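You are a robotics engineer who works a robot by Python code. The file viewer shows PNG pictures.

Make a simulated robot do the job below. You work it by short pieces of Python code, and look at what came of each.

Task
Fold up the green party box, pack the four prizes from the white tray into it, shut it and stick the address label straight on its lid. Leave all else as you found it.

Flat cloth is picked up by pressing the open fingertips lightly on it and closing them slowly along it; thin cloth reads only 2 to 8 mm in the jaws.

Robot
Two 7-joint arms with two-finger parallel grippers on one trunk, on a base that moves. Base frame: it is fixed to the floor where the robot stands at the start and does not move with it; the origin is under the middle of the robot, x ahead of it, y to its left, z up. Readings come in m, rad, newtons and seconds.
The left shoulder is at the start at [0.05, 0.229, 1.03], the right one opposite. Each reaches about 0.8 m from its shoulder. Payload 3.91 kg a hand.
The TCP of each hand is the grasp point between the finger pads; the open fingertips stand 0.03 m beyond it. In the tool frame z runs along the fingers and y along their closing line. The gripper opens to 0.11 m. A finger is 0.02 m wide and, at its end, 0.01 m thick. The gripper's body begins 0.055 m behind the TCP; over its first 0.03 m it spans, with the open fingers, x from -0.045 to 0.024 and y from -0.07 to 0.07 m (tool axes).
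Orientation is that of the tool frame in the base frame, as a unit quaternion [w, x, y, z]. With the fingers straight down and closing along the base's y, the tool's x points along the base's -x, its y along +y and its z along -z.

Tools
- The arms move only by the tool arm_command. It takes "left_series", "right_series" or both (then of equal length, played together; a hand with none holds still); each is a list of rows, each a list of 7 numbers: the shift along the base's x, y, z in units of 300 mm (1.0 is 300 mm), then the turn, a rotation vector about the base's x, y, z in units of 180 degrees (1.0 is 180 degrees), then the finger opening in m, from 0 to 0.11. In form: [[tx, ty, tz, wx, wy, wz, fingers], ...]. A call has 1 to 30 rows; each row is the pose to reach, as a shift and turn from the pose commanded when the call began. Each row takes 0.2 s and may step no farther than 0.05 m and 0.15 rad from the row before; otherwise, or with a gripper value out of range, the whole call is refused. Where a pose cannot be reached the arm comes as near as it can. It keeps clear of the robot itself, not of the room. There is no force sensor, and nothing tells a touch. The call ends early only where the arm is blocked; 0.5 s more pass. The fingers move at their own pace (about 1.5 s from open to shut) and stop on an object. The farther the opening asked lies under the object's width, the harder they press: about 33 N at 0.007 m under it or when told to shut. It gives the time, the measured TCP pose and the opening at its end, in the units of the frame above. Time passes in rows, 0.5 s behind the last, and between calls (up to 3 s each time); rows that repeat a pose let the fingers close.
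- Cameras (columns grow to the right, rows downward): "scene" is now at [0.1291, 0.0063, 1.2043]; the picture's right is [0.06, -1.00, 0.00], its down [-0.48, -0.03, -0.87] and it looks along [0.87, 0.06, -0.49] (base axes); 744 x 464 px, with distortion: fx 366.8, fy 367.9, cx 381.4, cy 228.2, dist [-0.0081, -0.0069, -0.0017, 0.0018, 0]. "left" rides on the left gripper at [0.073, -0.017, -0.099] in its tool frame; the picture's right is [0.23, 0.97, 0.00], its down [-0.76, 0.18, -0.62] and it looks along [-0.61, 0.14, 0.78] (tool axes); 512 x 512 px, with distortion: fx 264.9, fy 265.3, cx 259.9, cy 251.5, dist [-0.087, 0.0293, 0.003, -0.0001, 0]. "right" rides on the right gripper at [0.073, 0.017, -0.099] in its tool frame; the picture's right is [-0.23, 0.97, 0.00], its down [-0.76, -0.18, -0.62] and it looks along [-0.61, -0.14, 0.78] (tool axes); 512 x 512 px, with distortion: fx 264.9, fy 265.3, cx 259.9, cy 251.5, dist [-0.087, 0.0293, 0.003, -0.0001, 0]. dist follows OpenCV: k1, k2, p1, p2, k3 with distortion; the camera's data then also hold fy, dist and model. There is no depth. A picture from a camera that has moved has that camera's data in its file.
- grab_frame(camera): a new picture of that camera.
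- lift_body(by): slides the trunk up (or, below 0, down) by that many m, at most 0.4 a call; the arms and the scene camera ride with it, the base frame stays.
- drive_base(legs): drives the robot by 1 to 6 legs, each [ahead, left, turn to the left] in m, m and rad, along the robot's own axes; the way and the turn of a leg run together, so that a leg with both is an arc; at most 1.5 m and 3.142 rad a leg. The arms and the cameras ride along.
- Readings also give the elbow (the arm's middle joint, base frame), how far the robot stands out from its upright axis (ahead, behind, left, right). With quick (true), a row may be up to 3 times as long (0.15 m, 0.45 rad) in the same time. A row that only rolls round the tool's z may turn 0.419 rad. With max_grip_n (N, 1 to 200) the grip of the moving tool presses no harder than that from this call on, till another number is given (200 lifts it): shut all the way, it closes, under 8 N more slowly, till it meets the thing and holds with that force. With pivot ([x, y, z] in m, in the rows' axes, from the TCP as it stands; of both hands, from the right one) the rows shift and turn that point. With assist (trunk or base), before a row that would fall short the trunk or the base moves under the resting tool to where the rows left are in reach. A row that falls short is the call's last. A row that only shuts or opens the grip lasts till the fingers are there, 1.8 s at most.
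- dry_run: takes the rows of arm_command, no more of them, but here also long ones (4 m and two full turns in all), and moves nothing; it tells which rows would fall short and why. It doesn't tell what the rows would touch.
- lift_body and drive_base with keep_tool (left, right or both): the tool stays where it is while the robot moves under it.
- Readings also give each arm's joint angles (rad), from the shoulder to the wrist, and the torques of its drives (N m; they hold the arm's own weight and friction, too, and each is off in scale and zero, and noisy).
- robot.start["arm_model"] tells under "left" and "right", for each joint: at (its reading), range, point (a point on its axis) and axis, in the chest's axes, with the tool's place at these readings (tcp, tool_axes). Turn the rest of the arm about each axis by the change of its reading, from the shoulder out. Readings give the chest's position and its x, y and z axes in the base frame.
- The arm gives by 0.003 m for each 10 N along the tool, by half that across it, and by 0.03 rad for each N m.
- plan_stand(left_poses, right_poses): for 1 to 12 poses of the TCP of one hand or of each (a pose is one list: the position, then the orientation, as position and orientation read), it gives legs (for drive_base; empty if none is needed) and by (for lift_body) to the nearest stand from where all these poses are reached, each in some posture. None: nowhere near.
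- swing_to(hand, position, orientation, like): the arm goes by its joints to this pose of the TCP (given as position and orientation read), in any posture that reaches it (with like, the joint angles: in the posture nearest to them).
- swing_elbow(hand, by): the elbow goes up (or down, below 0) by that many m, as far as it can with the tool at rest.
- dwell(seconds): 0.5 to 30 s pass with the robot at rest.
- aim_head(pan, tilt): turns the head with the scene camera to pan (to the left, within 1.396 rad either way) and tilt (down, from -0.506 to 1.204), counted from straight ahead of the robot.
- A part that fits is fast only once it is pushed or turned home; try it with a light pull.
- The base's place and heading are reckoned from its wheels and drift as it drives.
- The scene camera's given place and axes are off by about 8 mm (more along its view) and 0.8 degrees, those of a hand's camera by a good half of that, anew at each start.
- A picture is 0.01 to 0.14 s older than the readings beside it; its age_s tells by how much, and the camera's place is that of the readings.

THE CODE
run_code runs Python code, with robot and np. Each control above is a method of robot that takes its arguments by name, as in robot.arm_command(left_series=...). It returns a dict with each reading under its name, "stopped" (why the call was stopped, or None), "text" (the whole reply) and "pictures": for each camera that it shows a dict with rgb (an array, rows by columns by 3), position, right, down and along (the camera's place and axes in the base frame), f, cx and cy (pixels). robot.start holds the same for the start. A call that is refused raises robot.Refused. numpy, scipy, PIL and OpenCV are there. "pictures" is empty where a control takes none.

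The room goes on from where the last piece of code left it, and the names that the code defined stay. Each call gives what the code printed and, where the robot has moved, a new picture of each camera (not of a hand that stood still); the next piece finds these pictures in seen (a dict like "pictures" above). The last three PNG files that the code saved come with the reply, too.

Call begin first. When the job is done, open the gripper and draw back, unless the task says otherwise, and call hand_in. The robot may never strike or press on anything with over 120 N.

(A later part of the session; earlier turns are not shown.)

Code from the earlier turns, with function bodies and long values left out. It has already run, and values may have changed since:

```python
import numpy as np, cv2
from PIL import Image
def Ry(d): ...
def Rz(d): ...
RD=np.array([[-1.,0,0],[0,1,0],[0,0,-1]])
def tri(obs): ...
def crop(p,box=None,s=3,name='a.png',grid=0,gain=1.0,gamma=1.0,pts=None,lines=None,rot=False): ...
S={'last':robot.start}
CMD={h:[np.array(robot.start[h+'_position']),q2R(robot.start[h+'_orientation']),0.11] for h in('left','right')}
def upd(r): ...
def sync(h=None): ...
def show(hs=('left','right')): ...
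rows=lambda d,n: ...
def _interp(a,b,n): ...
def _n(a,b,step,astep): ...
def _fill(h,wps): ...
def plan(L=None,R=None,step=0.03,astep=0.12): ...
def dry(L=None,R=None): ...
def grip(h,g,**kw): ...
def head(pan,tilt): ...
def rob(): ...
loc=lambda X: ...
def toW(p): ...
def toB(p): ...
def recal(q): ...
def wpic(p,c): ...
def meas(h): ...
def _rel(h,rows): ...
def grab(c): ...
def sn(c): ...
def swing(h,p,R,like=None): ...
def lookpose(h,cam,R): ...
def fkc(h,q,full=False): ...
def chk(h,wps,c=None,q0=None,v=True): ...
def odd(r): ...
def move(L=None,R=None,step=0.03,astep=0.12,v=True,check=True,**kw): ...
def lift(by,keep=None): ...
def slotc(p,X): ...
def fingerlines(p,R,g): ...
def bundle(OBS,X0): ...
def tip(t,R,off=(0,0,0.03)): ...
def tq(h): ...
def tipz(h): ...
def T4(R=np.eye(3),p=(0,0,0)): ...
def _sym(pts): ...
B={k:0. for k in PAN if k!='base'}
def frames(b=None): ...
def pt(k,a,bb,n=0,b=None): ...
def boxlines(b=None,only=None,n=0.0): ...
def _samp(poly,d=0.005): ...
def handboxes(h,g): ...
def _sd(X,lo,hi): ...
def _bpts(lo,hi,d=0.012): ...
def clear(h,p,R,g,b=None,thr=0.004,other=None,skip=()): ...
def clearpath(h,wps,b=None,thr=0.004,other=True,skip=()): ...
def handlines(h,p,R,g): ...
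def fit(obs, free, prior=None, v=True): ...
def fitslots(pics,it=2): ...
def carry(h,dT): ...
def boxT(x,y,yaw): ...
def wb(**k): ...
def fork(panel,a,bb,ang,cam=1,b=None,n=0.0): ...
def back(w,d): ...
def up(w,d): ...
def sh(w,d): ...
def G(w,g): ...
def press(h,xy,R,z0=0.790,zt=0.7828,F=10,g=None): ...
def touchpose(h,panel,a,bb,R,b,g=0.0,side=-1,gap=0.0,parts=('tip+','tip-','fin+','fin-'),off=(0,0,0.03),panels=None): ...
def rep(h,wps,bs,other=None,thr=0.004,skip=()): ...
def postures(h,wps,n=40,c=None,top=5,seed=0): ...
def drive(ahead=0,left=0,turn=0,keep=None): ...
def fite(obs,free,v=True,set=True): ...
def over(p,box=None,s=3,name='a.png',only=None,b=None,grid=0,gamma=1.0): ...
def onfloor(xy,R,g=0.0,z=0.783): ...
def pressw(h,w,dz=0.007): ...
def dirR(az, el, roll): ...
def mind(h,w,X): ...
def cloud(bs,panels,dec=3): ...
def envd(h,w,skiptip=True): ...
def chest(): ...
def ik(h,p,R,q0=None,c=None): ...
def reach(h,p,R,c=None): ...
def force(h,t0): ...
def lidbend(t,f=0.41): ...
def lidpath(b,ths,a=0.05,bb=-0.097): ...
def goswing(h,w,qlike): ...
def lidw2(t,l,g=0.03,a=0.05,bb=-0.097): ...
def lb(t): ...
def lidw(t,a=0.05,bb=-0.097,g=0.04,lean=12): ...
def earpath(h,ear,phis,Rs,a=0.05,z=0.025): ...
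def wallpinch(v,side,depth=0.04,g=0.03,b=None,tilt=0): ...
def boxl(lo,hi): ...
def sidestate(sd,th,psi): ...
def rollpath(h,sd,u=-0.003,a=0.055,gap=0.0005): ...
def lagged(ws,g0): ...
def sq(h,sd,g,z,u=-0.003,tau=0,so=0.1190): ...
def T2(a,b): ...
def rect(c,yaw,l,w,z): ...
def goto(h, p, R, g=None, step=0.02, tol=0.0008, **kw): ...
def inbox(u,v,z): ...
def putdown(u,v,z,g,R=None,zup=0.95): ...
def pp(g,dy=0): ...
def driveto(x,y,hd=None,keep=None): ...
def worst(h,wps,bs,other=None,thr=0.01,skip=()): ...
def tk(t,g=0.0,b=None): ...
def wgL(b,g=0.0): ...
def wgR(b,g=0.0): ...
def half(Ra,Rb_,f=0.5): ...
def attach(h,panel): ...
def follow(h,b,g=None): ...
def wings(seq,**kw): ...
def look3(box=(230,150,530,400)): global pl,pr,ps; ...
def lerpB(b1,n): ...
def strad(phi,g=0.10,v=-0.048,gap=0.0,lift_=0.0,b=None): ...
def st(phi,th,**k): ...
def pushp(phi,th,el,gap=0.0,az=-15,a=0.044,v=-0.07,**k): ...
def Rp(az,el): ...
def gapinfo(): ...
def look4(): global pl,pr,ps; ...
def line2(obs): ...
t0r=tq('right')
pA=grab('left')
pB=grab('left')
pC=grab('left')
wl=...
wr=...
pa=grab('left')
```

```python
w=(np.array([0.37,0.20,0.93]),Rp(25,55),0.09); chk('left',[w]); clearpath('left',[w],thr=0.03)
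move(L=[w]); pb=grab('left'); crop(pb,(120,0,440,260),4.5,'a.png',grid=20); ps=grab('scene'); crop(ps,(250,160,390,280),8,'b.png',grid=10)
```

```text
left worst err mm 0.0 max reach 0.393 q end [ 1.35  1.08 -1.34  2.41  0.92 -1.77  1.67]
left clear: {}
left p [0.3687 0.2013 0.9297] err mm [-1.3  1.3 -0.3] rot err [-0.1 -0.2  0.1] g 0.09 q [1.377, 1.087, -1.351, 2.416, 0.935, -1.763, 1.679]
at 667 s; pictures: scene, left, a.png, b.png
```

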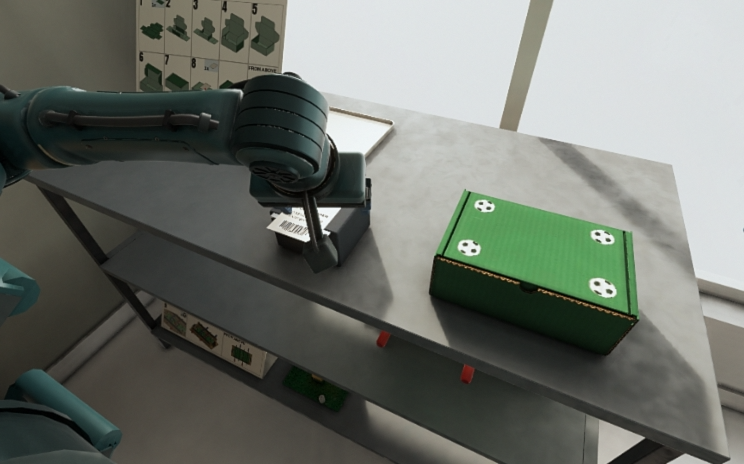

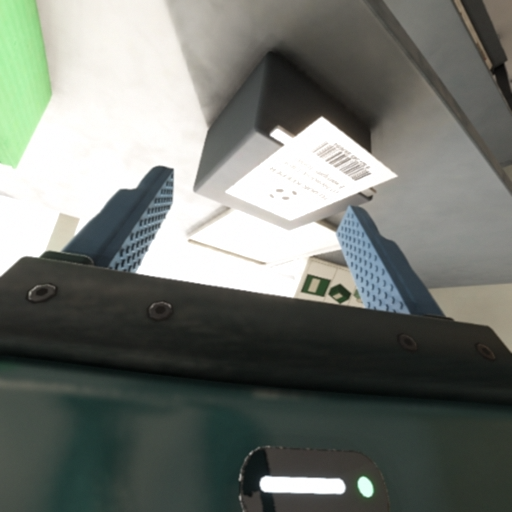

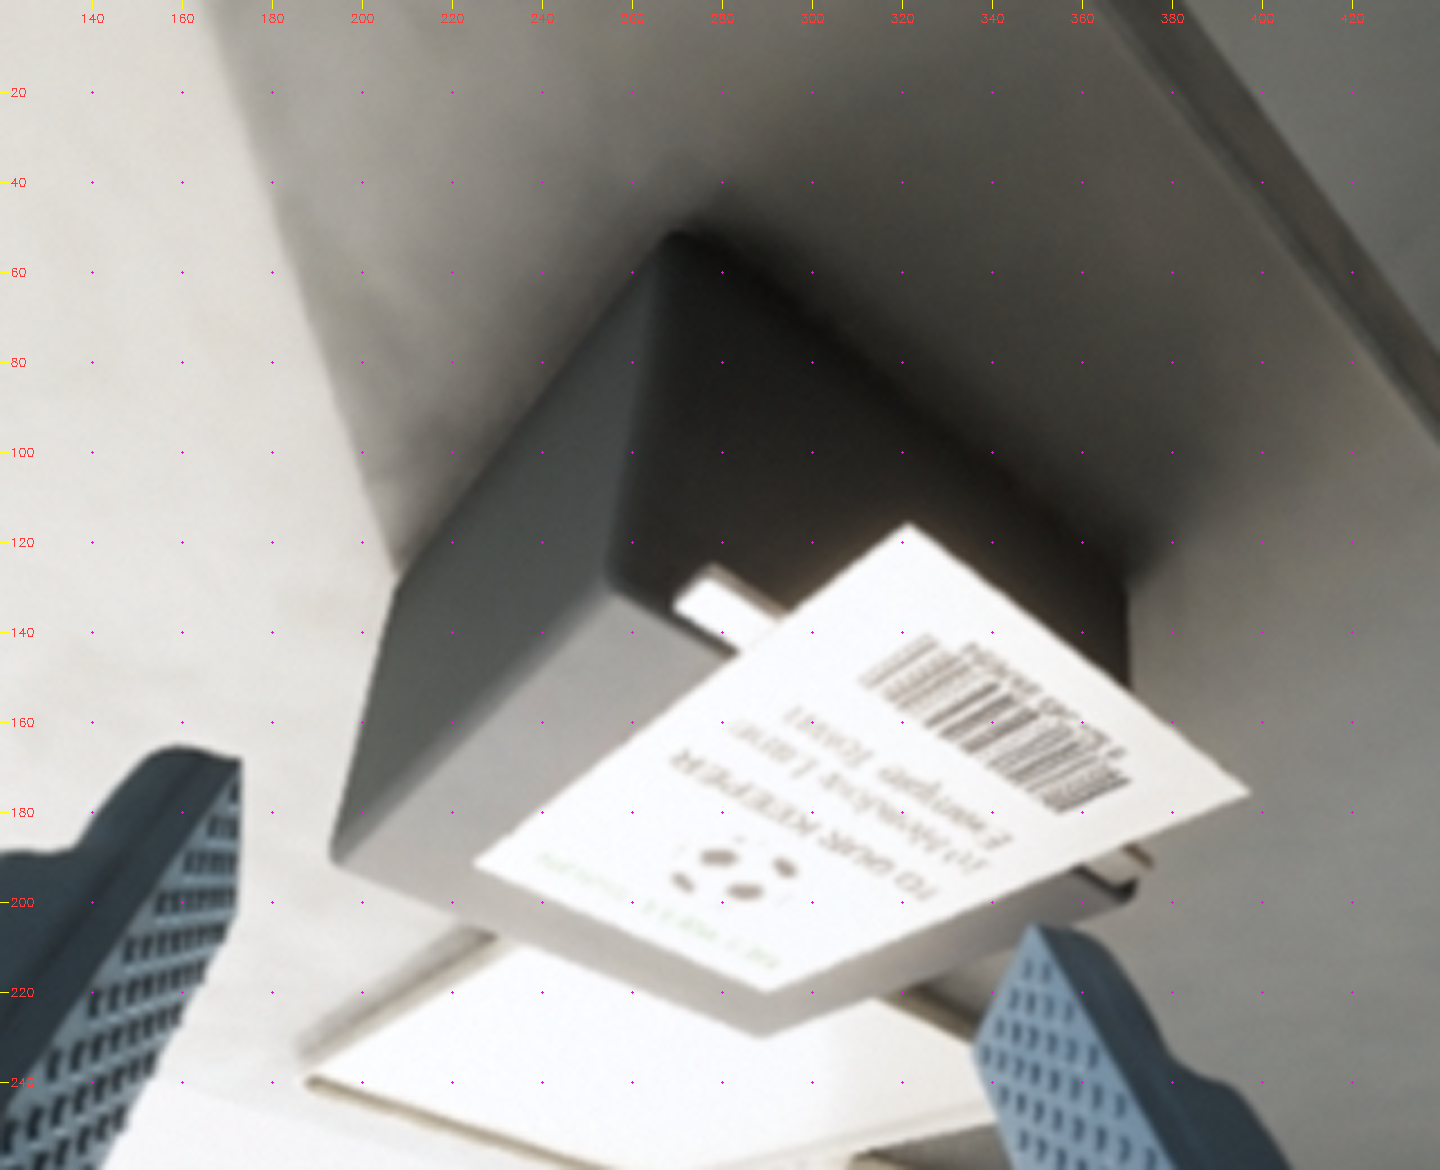

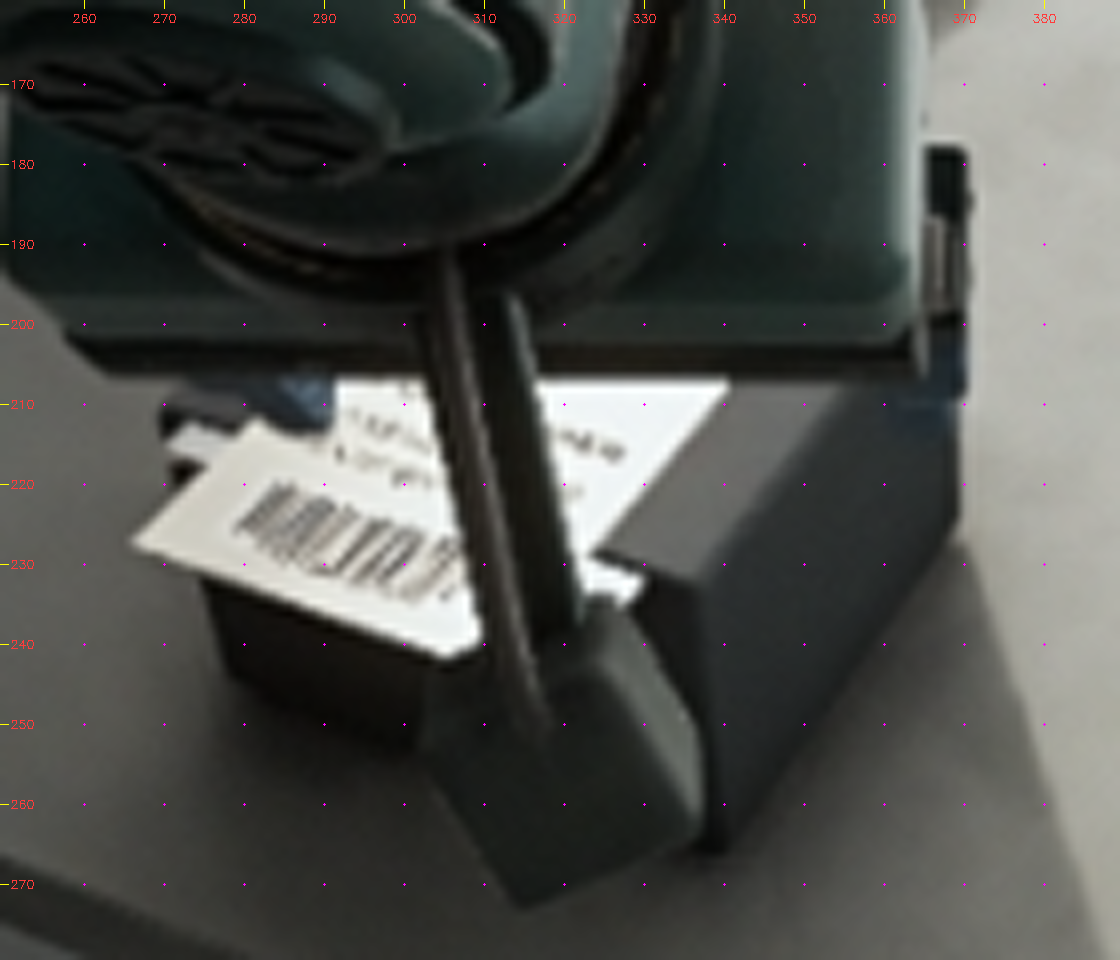

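```python
LB={}
for n,a,b in [('NR',(213.8,47.6),(321.3,115.8)),('NL',(325.8,74.5),(397.3,175.3)),('FL',(284.5,216.3),(290,219.8)),('FR',(200.3,201.8),(224.8,191.2)),('barR',(193.7,86.3),(276.5,128)),('barR2',(193,97.3),(269.5,134.3))]:
    X,r=tri([(pa,a),(pb,b)]); LB[n]=X; print(n,X.round(4),r)
print('len',np.linalg.norm(LB['FR']-LB['NR']),np.linalg.norm(LB['FL']-LB['NL']),'wid',np.linalg.norm(LB['NL']-LB['NR']),np.linalg.norm(LB['FL']-LB['FR']))
d=(LB['FR']+LB['FL']-LB['NR']-LB['NL']); print('yaw',np.degrees(np.arctan2(d[1],d[0])))
def Rh(az,el,camside):
    # fingers along az, el below level, jaws closing up and down; camside -1: camera on the right
    R=np.column_stack([[0,camside,0],np.cross([1,0,0],[0,camside,0]),[1,0,0]]).astype(float); return Rz(az)@Ry(el)@R
print(chest()[0])
for cx in (-0.10,-0.14):
  for cy in (-0.05,0.02):
    for cz in (1.09,1.02):
      for cs in (-1,1):
        wps=[(tip([0.32,0.263,0.854],Rh(0,0,cs)),Rh(0,0,cs)),(tip([0.375,0.263,0.854],Rh(0,0,cs)),Rh(0,0,cs)),(tip([0.37,0.263,0.91],Rh(0,0,cs)),Rh(0,0,cs)),(tip([0.40,-0.07,0.92],Rh(2,0,cs)),Rh(2,0,cs)),(tip([0.44,-0.07,0.88],Rh(2,8,cs)),Rh(2,8,cs))]
        print(cx,cy,cz,cs,end=' '); r=postures('left',wps,n=8,c=np.array([cx,cy,cz]),top=1)
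        if not r: print()
```

```text
NR [0.3578 0.2216 0.8556] [array([-0.,  0.]), array([ 0., -0.])]
NL [0.3562 0.2968 0.8556] [array([-0.1,  0.1]), array([ 0.1, -0. ])]
FL [0.4697 0.2996 0.8553] [array([-0.4,  0.2]), array([ 0.4, -0.1])]
FR [0.471  0.224  0.8555] [array([ 0., -0.]), array([-0.,  0.])]
barR [0.3829 0.2107 0.8542] [array([-0.,  0.]), array([ 0., -0.])]
barR2 [0.3899 0.2108 0.8543] [array([-0.,  0.]), array([ 0., -0.])]
len 0.11323253265097775 0.11356104160570808 wid 0.07521544870318427 0.07560375086373876
yaw 1.294441484551077
[-0.0365 -0.051   1.0831]
-0.1 -0.05 1.09 -1 margin 0.16 [ 0.54  1.41 -1.56  2.28  2.02  1.23  0.62] -> [ 0.81  0.2  -1.39  1.79  2.56  1.53 -0.15] elbow [-0.01  0.48  1.03] 0.88
-0.1 -0.05 1.09 1 margin 0.16 [ 0.71  1.41 -1.74  2.28 -1.11 -1.26  0.63] -> [ 0.91  0.22 -1.49  1.79 -0.5  -1.59 -0.06] elbow [-0.01  0.48  1.04] 0.90
-0.1 -0.05 1.02 -1 margin 0.01 [ 0.59  1.57 -1.44  2.48  2.18  1.16  0.53] -> [ 0.92  0.19 -1.32  1.9   2.68  1.63 -0.28] elbow [-0.04  0.49  1.01] 0.84
-0.1 -0.05 1.02 1 margin 0.01 [ 0.76  1.57 -1.61  2.48 -0.96 -1.16  0.53] -> [ 1.02  0.21 -1.41  1.9  -0.38 -1.67 -0.18] elbow [-0.04  0.49  1.01] 0.86
-0.1 0.02 1.09 -1 margin 0.15 [ 0.56  1.19 -1.58  2.33  2.09  1.36  0.38] -> [ 0.83 -0.02 -1.4   1.57  2.54  1.54 -0.14] elbow [0.02 0.53 0.98] 0.88
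-0.1 0.02 1.09 1 margin 0.14 [ 0.71  1.19 -1.74  2.33 -1.04 -1.41  0.4 ] -> [ 0.91 -0.01 -1.49  1.57 -0.53 -1.59 -0.07] elbow [0.03 0.53 0.99] 0.90
-0.1 0.02 1.02 -1 
-0.1 0.02 1.02 1 
-0.14 -0.05 1.09 -1 margin 0.24 [ 0.6   1.35 -1.5   2.2   2.11  1.15  0.6 ] -> [ 0.88  0.19 -1.38  1.67  2.63  1.44 -0.1 ] elbow [-0.04  0.48  1.02] 0.90
-0.14 -0.05 1.09 1 margin 0.27 [ 0.76  1.35 -1.67  2.2  -1.02 -1.18  0.62] -> [ 0.97  0.2  -1.48  1.67 -0.44 -1.49 -0.02] elbow [-0.03  0.48  1.03] 0.92
-0.14 -0.05 1.02 -1 margin 0.13 [ 1.63  1.46 -2.4   2.38 -0.84 -1.16 -2.59] -> [ 1.53  0.17 -1.88  1.78  0.06 -1.63 -2.83] elbow [-0.04  0.49  1.01] 1.00
-0.14 -0.05 1.02 1 margin 0.13 [ 0.81  1.49 -1.54  2.38 -0.85 -1.09  0.49] -> [ 1.08  0.21 -1.41  1.78 -0.32 -1.56 -0.14] elbow [-0.06  0.49  0.99] 0.88
-0.14 0.02 1.09 -1 margin 0.26 [ 0.63  1.15 -1.52  2.24  2.18  1.28  0.37] -> [ 0.9  -0.03 -1.4   1.45  2.6   1.45 -0.1 ] elbow [-0.    0.52  0.97] 0.90
-0.14 0.02 1.09 1 margin 0.26 [ 0.75  1.15 -1.67  2.24 -0.94 -1.32  0.4 ] -> [ 0.97 -0.02 -1.47  1.45 -0.47 -1.48 -0.03] elbow [0.01 0.52 0.98] 0.91
-0.14 0.02 1.02 -1 margin 0.08 [ 0.69  1.24 -1.41  2.43  2.37  1.26  0.23] -> [ 1.02 -0.03 -1.35  1.56  2.72  1.54 -0.21] elbow [-0.01  0.54  0.93] 0.86
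-0.14 0.02 1.02 1 margin 0.08 [ 0.81  1.25 -1.53  2.43 -0.76 -1.29  0.25] -> [ 1.08 -0.02 -1.41  1.56 -0.36 -1.57 -0.15] elbow [-0.    0.54  0.94] 0.88
at 667 s; pictures: none, as the robot has not moved
```

```python
driveto(-0.13,-0.05)
Rl=Rh(1.3,0,1); NE=(LB['NR']+LB['NL'])/2
def lab(d,dz=0,g=None,R=None): 
    R=Rl if R is None else R; return (tip(NE+Rz(1.3)@np.array([d,0,dz]),R),R,g)
wl=[(np.array([0.30,0.23,0.93]),half(CMD['left'][1],Rl),0.04),lab(-0.025,0.01,0.03),lab(-0.012,0,0.03)]
o=chk('left',wl+[lab(0.017)]); Q=np.array([x[2] for x in o]); print(Q.min(0).round(2),Q.max(0).round(2)); clearpath('left',wl,thr=0.02)
```

```text
chest [-0.1291 -0.0486  1.0825] heading -0.010000000000000009
left worst err mm 0.0 max reach 0.332 q end [ 1.35  1.21 -2.21  2.13 -0.85 -1.26  0.67]
[ 1.32  1.06 -2.25  2.13 -0.92 -1.84  0.63] [ 1.42  1.31 -1.39  2.49  0.87 -1.26  1.61]
left clear: {'tip-:label': (9.8, 1.0), 'tip+:label': (14.4, 1.0)}
at 669 s; pictures: scene, right, left
```

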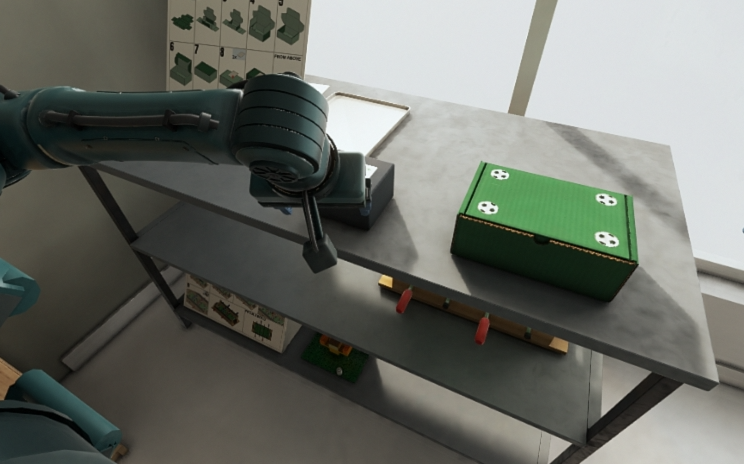

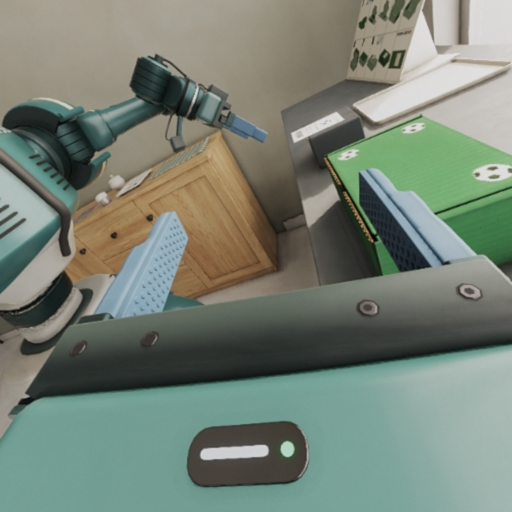

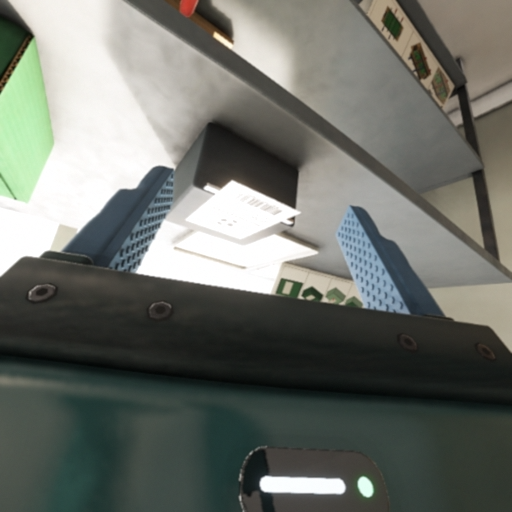

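```python
wl=[(np.array([0.31,0.23,0.91]),half(CMD['left'][1],Rl),0.04),lab(-0.022,0.005,0.03)]
o=chk('left',wl); Q=np.array([x[2] for x in o]); print(Q.max(0).round(2)); clearpath('left',wl,thr=0.02)
move(L=wl,step=0.02); goto('left',*lab(-0.008,0,0.03),step=0.008)
LL=[[LB[k] for k in('NR','NL','FL','FR','NR')]]
pl=grab('left'); crop(pl,(150,80,400,290),5,'a.png',grid=20,lines=LL); ps=grab('scene'); crop(ps,(260,130,420,270),7,'b.png',lines=LL)
```

```text
left worst err mm 0.0 max reach 0.302 q end [ 1.34  1.28 -2.27  2.24 -0.92 -1.32  0.65]
[ 1.39  1.28 -1.39  2.45  0.86 -1.32  1.61]
left clear: {'tip-:label': (17.1, 0.75)}
left p [0.3046 0.2581 0.8569] err mm [-0.4  0.1 -3.7] rot err [ 0.2 -0.2 -0.2] g 0.0302 q [1.23, 1.304, -2.152, 2.231, -0.937, -1.288, 0.63]
left tip [0.3483 0.2591 0.8555] err [-0.7  0.1 -0.2] g 0.0302
at 673 s; pictures: scene, left, a.png, b.png
```

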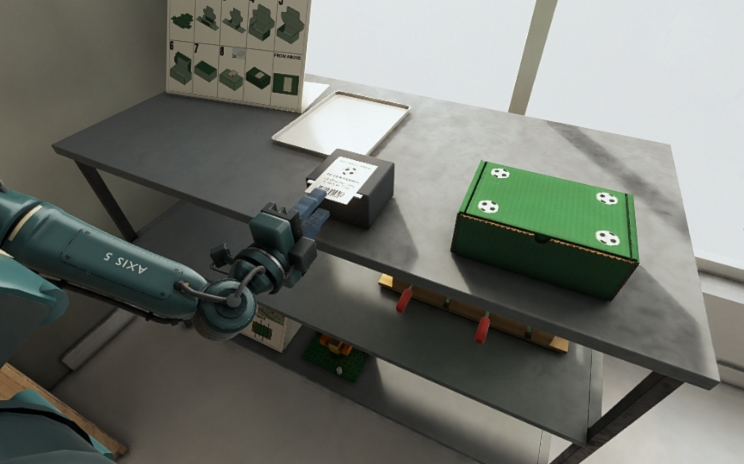

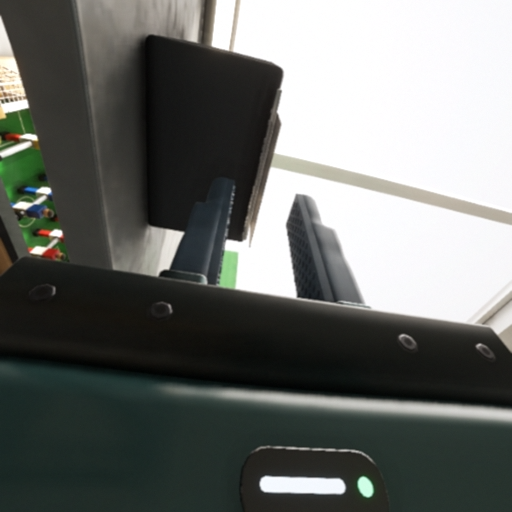

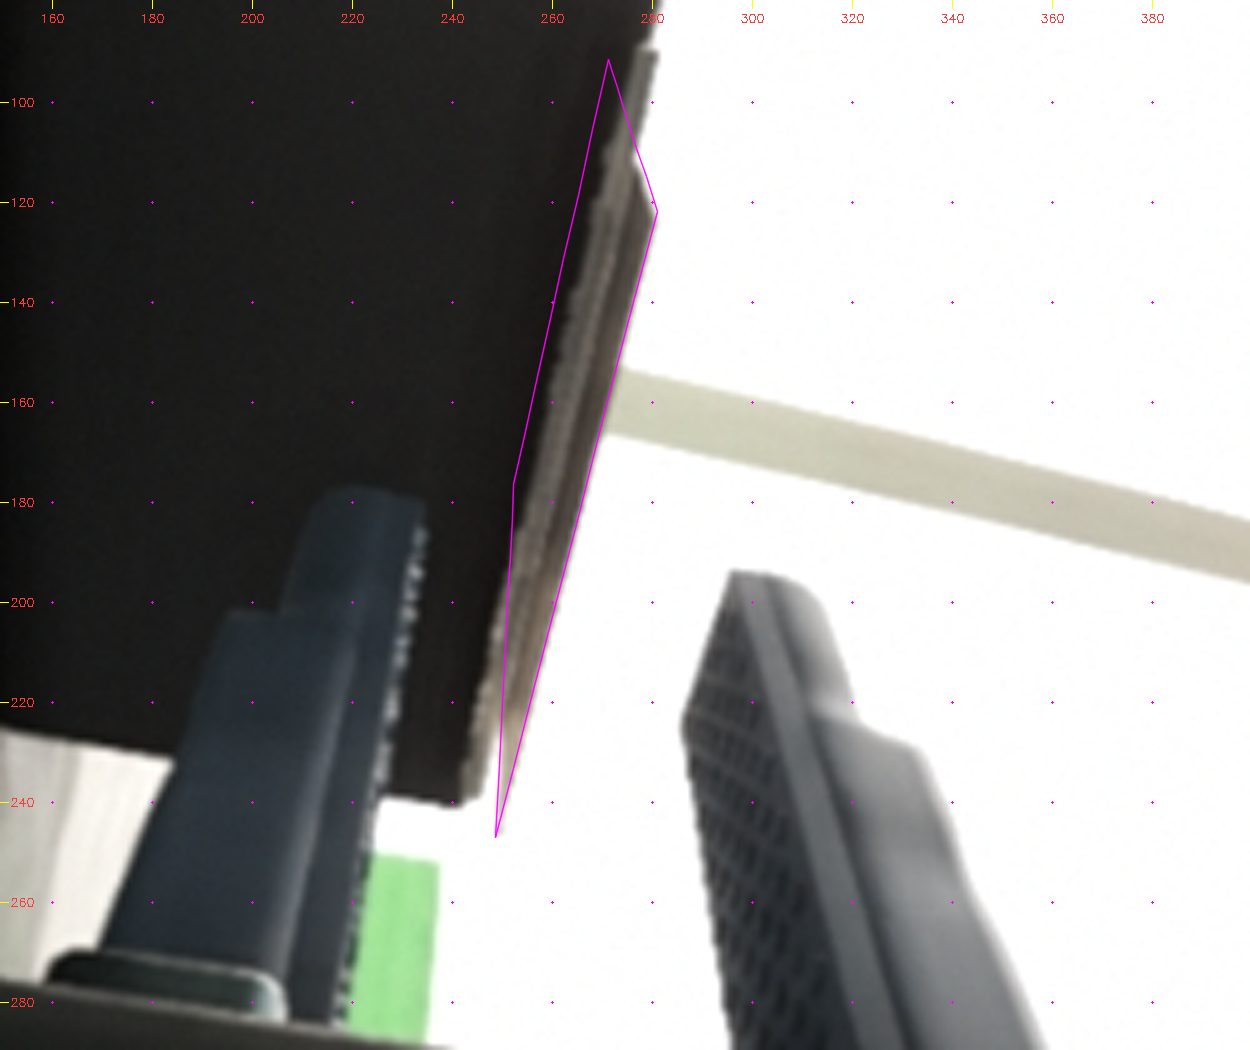

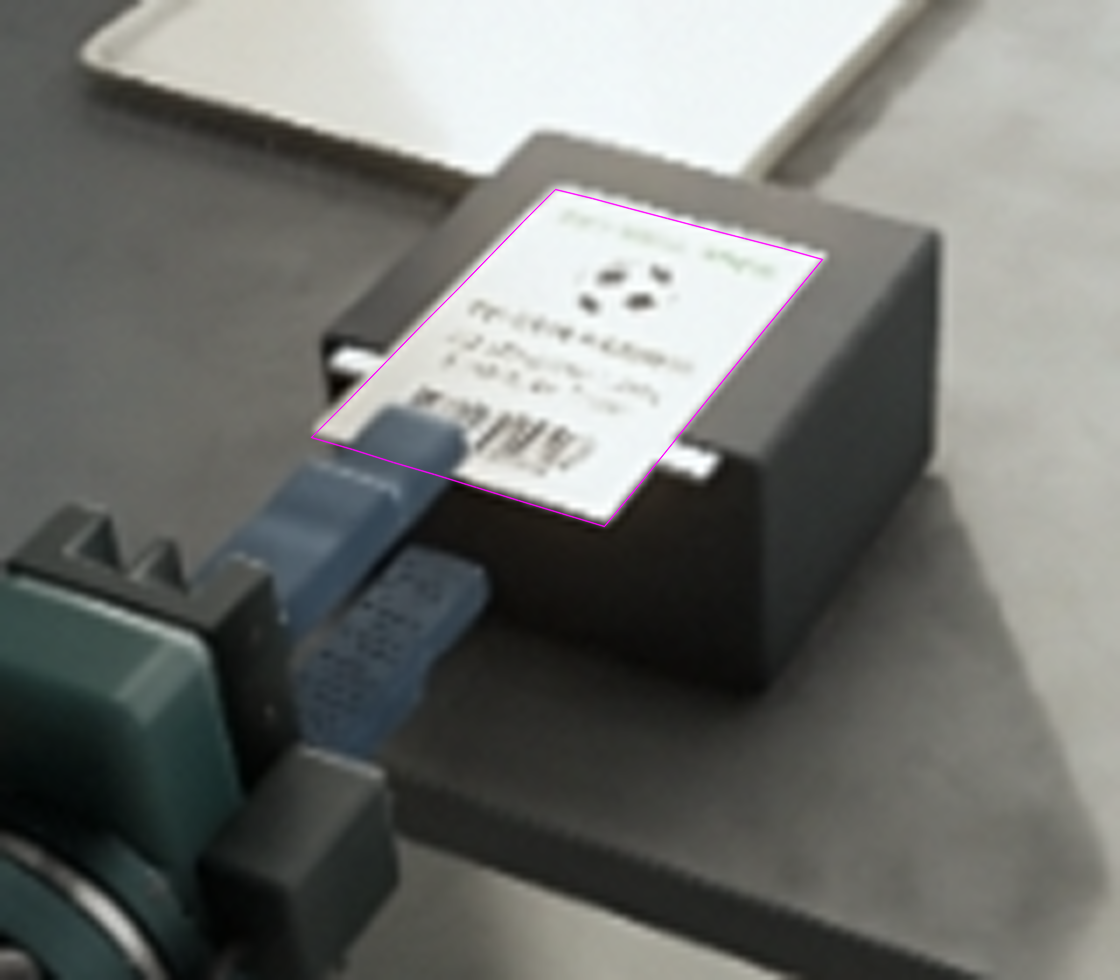

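```python
goto('left',*lab(0.015,0.0005,0.03),step=0.008,tol=0.0006)
grip('left',0.01,max_grip_n=20,v=False); grip('left',0.0); t0l=tq('left'); PG=meas('left'); pG=grab('left')
move(L=[(CMD['left'][0]+[0,0,0.006],None,None)],step=0.002); print(force('left',t0l).round(1))
pl=grab('left'); Image.fromarray(np.hstack([crop(p,(200,60,340,270),5,None,lines=LL) for p in (pG,pl)])).save('a.png'); ps=grab('scene'); crop(ps,(260,130,420,270),7,'b.png',lines=LL)
```

```text
left tip [0.3727 0.2602 0.8551] err [ 0.7  0.7 -1.1] g 0.0302
left p [0.3428 0.2595 0.8549] err mm [-0.2  0.4 -0.5] rot err [-0.  -0.1 -0.1] g 0.0 q [1.253, 1.239, -2.094, 2.128, -0.864, -1.223, 0.648]
left p [0.3419 0.257  0.86  ] err mm [-1.1 -2.1 -1.4] rot err [-0.  -0.1 -0.1] g 0.0 q [1.258, 1.248, -2.089, 2.143, -0.855, -1.222, 0.635]
[ 3.5 -0.6 -0.7]
at 682 s; pictures: scene, left, a.png, b.png
```

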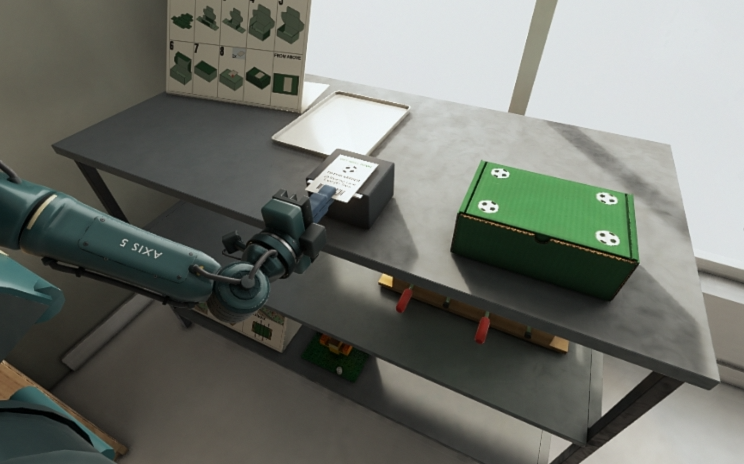

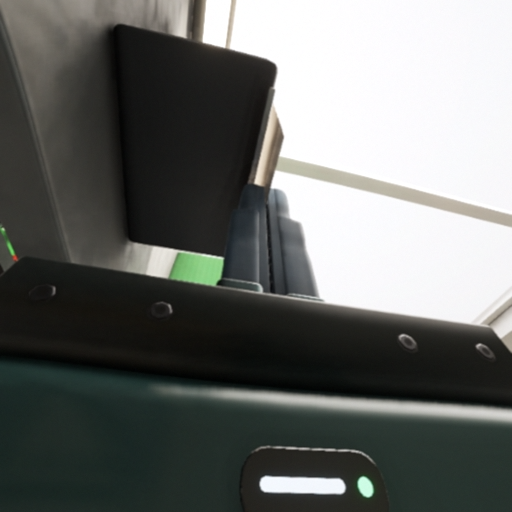

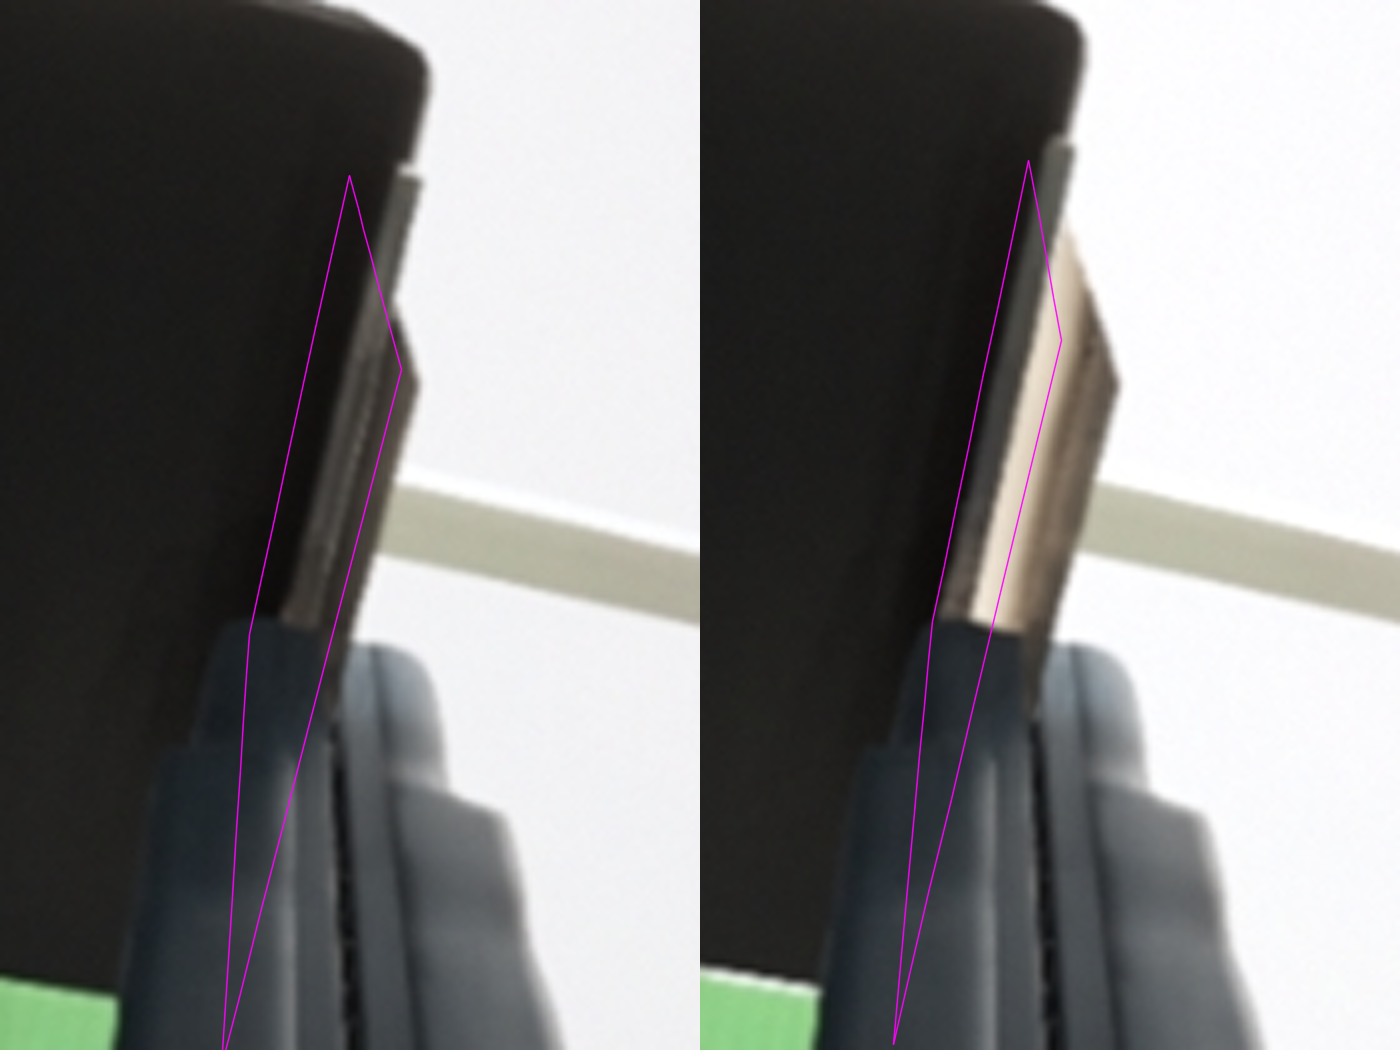

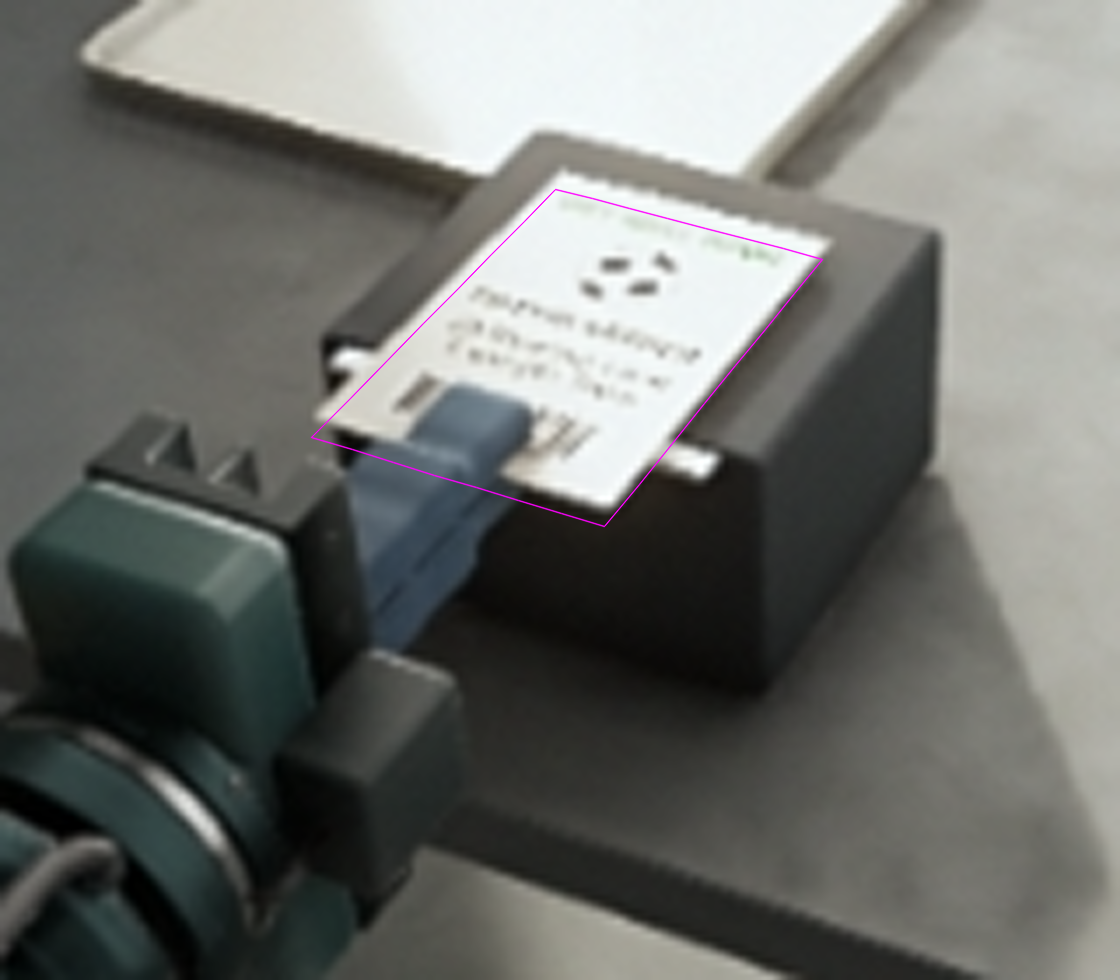

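```python
move(L=[(CMD['left'][0]+[0,0,0.025],None,None),(CMD['left'][0]+[0.0,-0.01,0.055],None,None)],step=0.012)
ps=grab('scene'); crop(ps,(260,110,420,250),6,'b.png')
Rl2=Rh(B['yaw'],0,1)
wl=[(tip([0.40,0.10,0.915],Rl2),Rl2,None),(tip([0.44,-0.075,0.905],Rl2),Rl2,None)]
o=chk('left',wl); clearpath('left',wl,thr=0.02)
# right hand: view from the right, above the box
for Rv,cam in ((Rz(75)@RD,(0.46,-0.17,1.12)),(Rz(60)@Ry(-10)@RD,(0.43,-0.2,1.1)),(Rz(90)@RD,(0.47,-0.16,1.12))):
    w=G(lookpose('right',cam,Rv),0.11); print(w[0],reach('right',w[0],w[1])); postures('right',[w],n=10,top=2)
print(S['last']['right_joint angles'])
```

```text
left p [0.3439 0.2492 0.9166] err mm [0.9 0.2 0.2] rot err [-0.  -0.1 -0.1] g 0.0 q [1.347, 1.328, -2.009, 2.283, -0.712, -1.159, 0.483]
left worst err mm 0.0 max reach 0.433 q end [ 1.24  0.17 -1.79  1.7  -0.35 -1.65  0.22]
left clear: {'fin-:lid': (19.7, 1.0), 'fin-:tuck': (19.7, 1.0)}
[ 0.4953 -0.1039  1.021 ] 0.6169125934072633
[ 0.4893 -0.1314  1.0152] 0.5799959845681782
margin 0.39 [ 2.    0.1  -2.16  0.77 -0.81  1.39  2.61] -> [ 2.    0.1  -2.16  0.77 -0.81  1.39  2.61] elbow [ 0.21 -0.29  1.2 ] 1.20
margin 0.32 [ 1.69  0.15 -1.31  0.77  1.52 -1.69 -0.42] -> [ 1.69  0.15 -1.31  0.77  1.52 -1.69 -0.42] elbow [ 0.23 -0.31  1.12] 1.12
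[ 0.487 -0.087  1.021] 0.6142082502327662
[1.766, 0.988, -2.225, 1.415, -2.806, -1.302, 1.311]
at 684 s; pictures: scene, left, b.png
```

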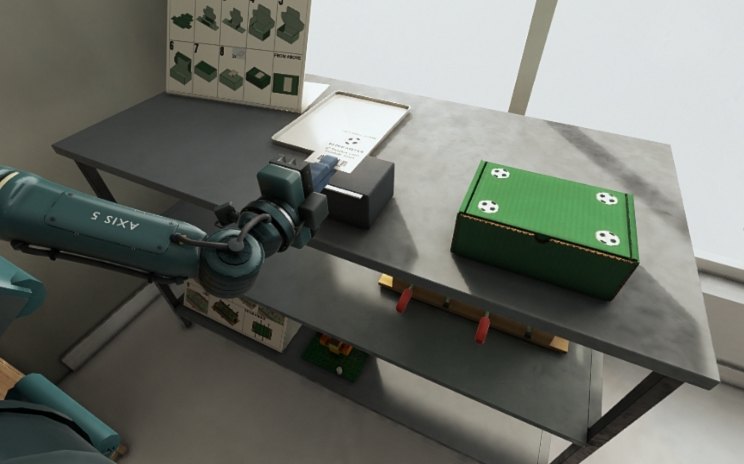

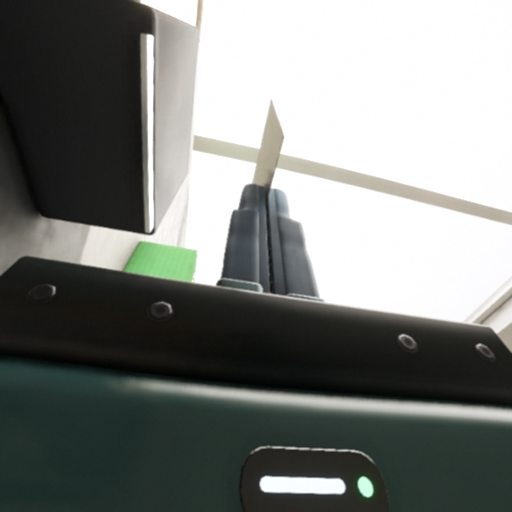

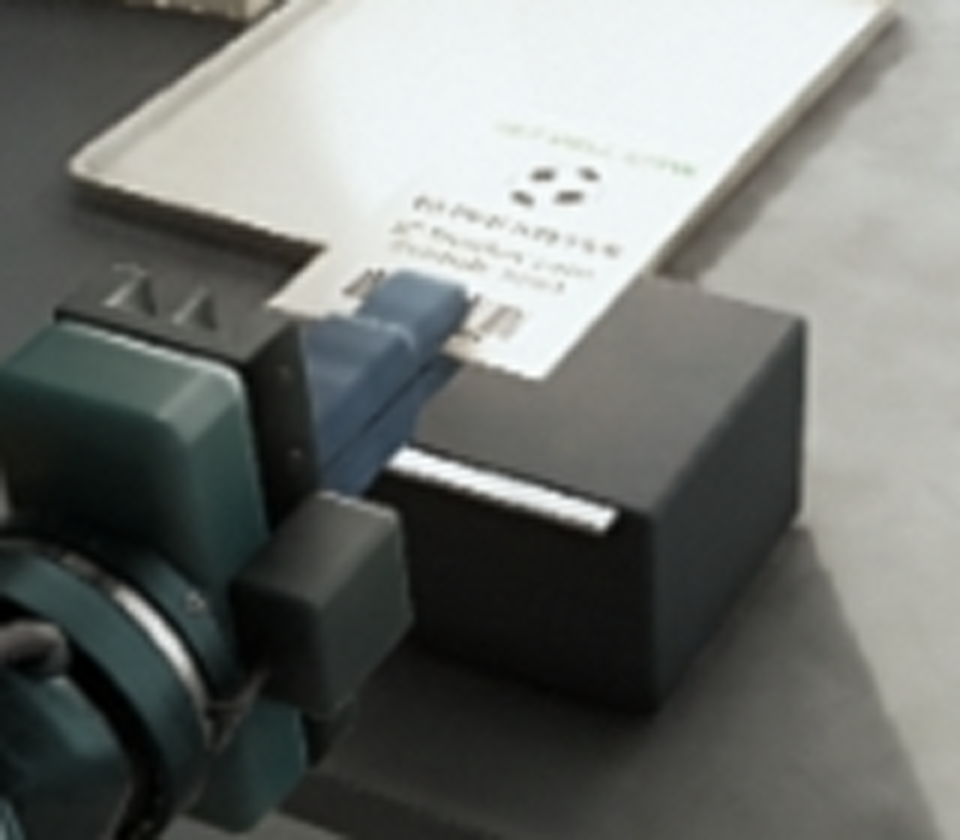

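```python
driveto(-0.09,-0.05)
Rq=Rz(B['yaw'])@dirR(0,72,0)
hv=(tip([0.535,-0.075,0.99],Rq),Rq,0.11); pin=(tip([0.53,-0.075,0.87],Rq),Rq,0.035)
print(reach('right',*hv[:2]),reach('right',*pin[:2]))
wr=[(np.array([0.46,-0.25,1.02]),half(CMD['right'][1],Rq),0.11),hv]
o=chk('right',wr+[pin]); Q=np.array([x[2] for x in o]); print(Q.min(0).round(2),Q.max(0).round(2))
postures('right',[hv,pin],n=20,top=6);
```

```text
chest [-0.0884 -0.0495  1.0813] heading -0.013999999999999999
0.5592654040509827 0.5420467442357046
right worst err mm 144.3 max reach 0.559 q end [ 1.97 -0.02 -2.35  1.09 -1.05  0.94  0.87]
[ 1.84 -0.02 -2.57  1.08 -2.86 -1.18  0.84] [ 2.3   1.02 -2.26  1.69 -1.03  0.98  2.82]
margin 0.49 [ 1.81  0.09 -1.59  0.96 -1.61  1.5   0.83] -> [ 1.63  0.14 -1.68  1.09 -1.72  1.31  0.94] elbow [ 0.26 -0.29  1.15] 1.10
margin 0.49 [ 1.79  0.09 -1.55  0.96 -1.64  1.51  0.83] -> [ 1.61  0.14 -1.65  1.09 -1.76  1.33  0.94] elbow [ 0.26 -0.29  1.15] 1.09
margin 0.49 [ 1.88  0.09 -1.73  0.96  1.67 -1.42 -2.31] -> [ 1.71  0.13 -1.83  1.09  1.55 -1.23 -2.19] elbow [ 0.26 -0.29  1.17] 1.12
margin 0.47 [ 1.95  0.07 -1.88  0.96 -1.33  1.35  0.81] -> [ 1.79  0.1  -1.98  1.09 -1.45  1.14  0.95] elbow [ 0.25 -0.28  1.19] 1.14
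margin 0.47 [ 1.96  0.07 -1.9   0.96 -1.31  1.34  0.81] -> [ 1.8   0.09 -2.    1.09 -1.43  1.13  0.94] elbow [ 0.25 -0.28  1.19] 1.14
margin 0.46 [ 1.97  0.06 -1.92  0.96 -1.29  1.33  0.81] -> [ 1.81  0.09 -2.03  1.09 -1.4   1.12  0.94] elbow [ 0.25 -0.28  1.2 ] 1.15
at 685 s; pictures: scene, right, left
```

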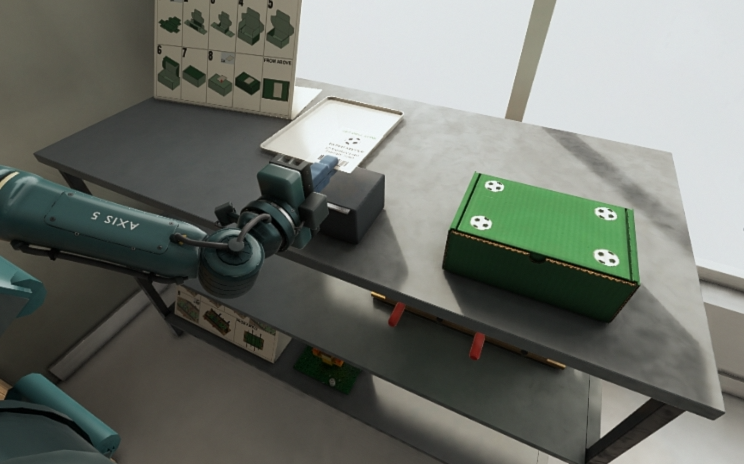

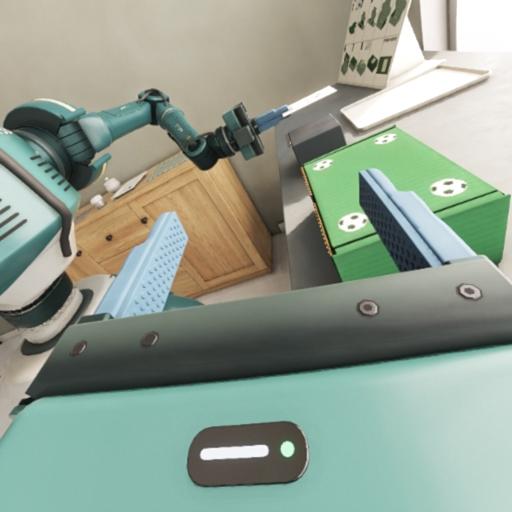

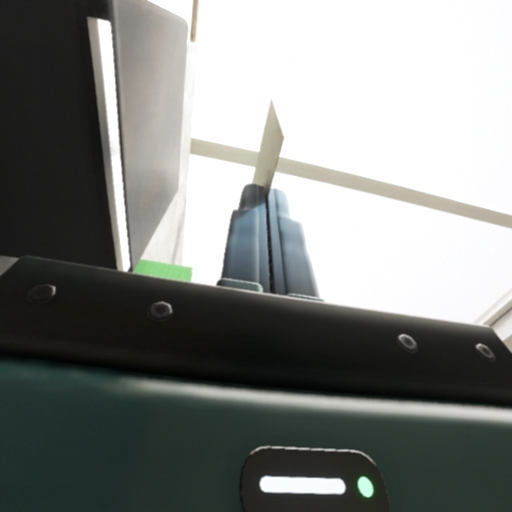

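```python
move(R=[(np.array([0.39,-0.31,1.06]),None,None)])
goswing('right',(np.array([0.47,-0.32,1.05]),Rq),[1.81,0.5,-1.59,1.3,-1.61,1.5,0.83])
o=chk('right',[hv,pin]); clearpath('right',[hv],thr=0.03)
move(R=[hv]); head(0.1,0.7)
pr=grab('right'); over(pr,(60,0,460,290),3.5,'a.png',gamma=0.7,grid=20,only=['lid','tL','tR','front']); ps=grab('scene')
```

```text
right p [ 0.3901 -0.3077  1.0609] err mm [0.1 2.3 0.9] rot err [-0.1  0.1 -0.2] g 0.0995 q [1.965, 1.077, -2.213, 1.412, -2.861, -1.375, 1.534]
ik [ 1.88  0.8  -1.56  1.48 -1.56  1.57  0.63] 0.0
right p [ 0.4702 -0.3209  1.0502] err mm [ 0.2 -0.9  0.2] rot err [-0.1 -0.4  0. ] g 0.0995 q [1.873, 0.799, -1.541, 1.473, -1.573, 1.581, 0.63]
right worst err mm 0.1 max reach 0.561 q end [ 1.62  0.14 -1.67  1.08 -1.73  1.32  0.94]
right clear: {}
right p [ 0.526  -0.0746  1.0173] err mm [ 0.3  0.8 -1.2] rot err [-0.2 -0.2  0. ] g 0.1096 q [1.794, 0.082, -1.56, 0.948, -1.641, 1.511, 0.824]
at 694 s; pictures: scene, right, a.png
```

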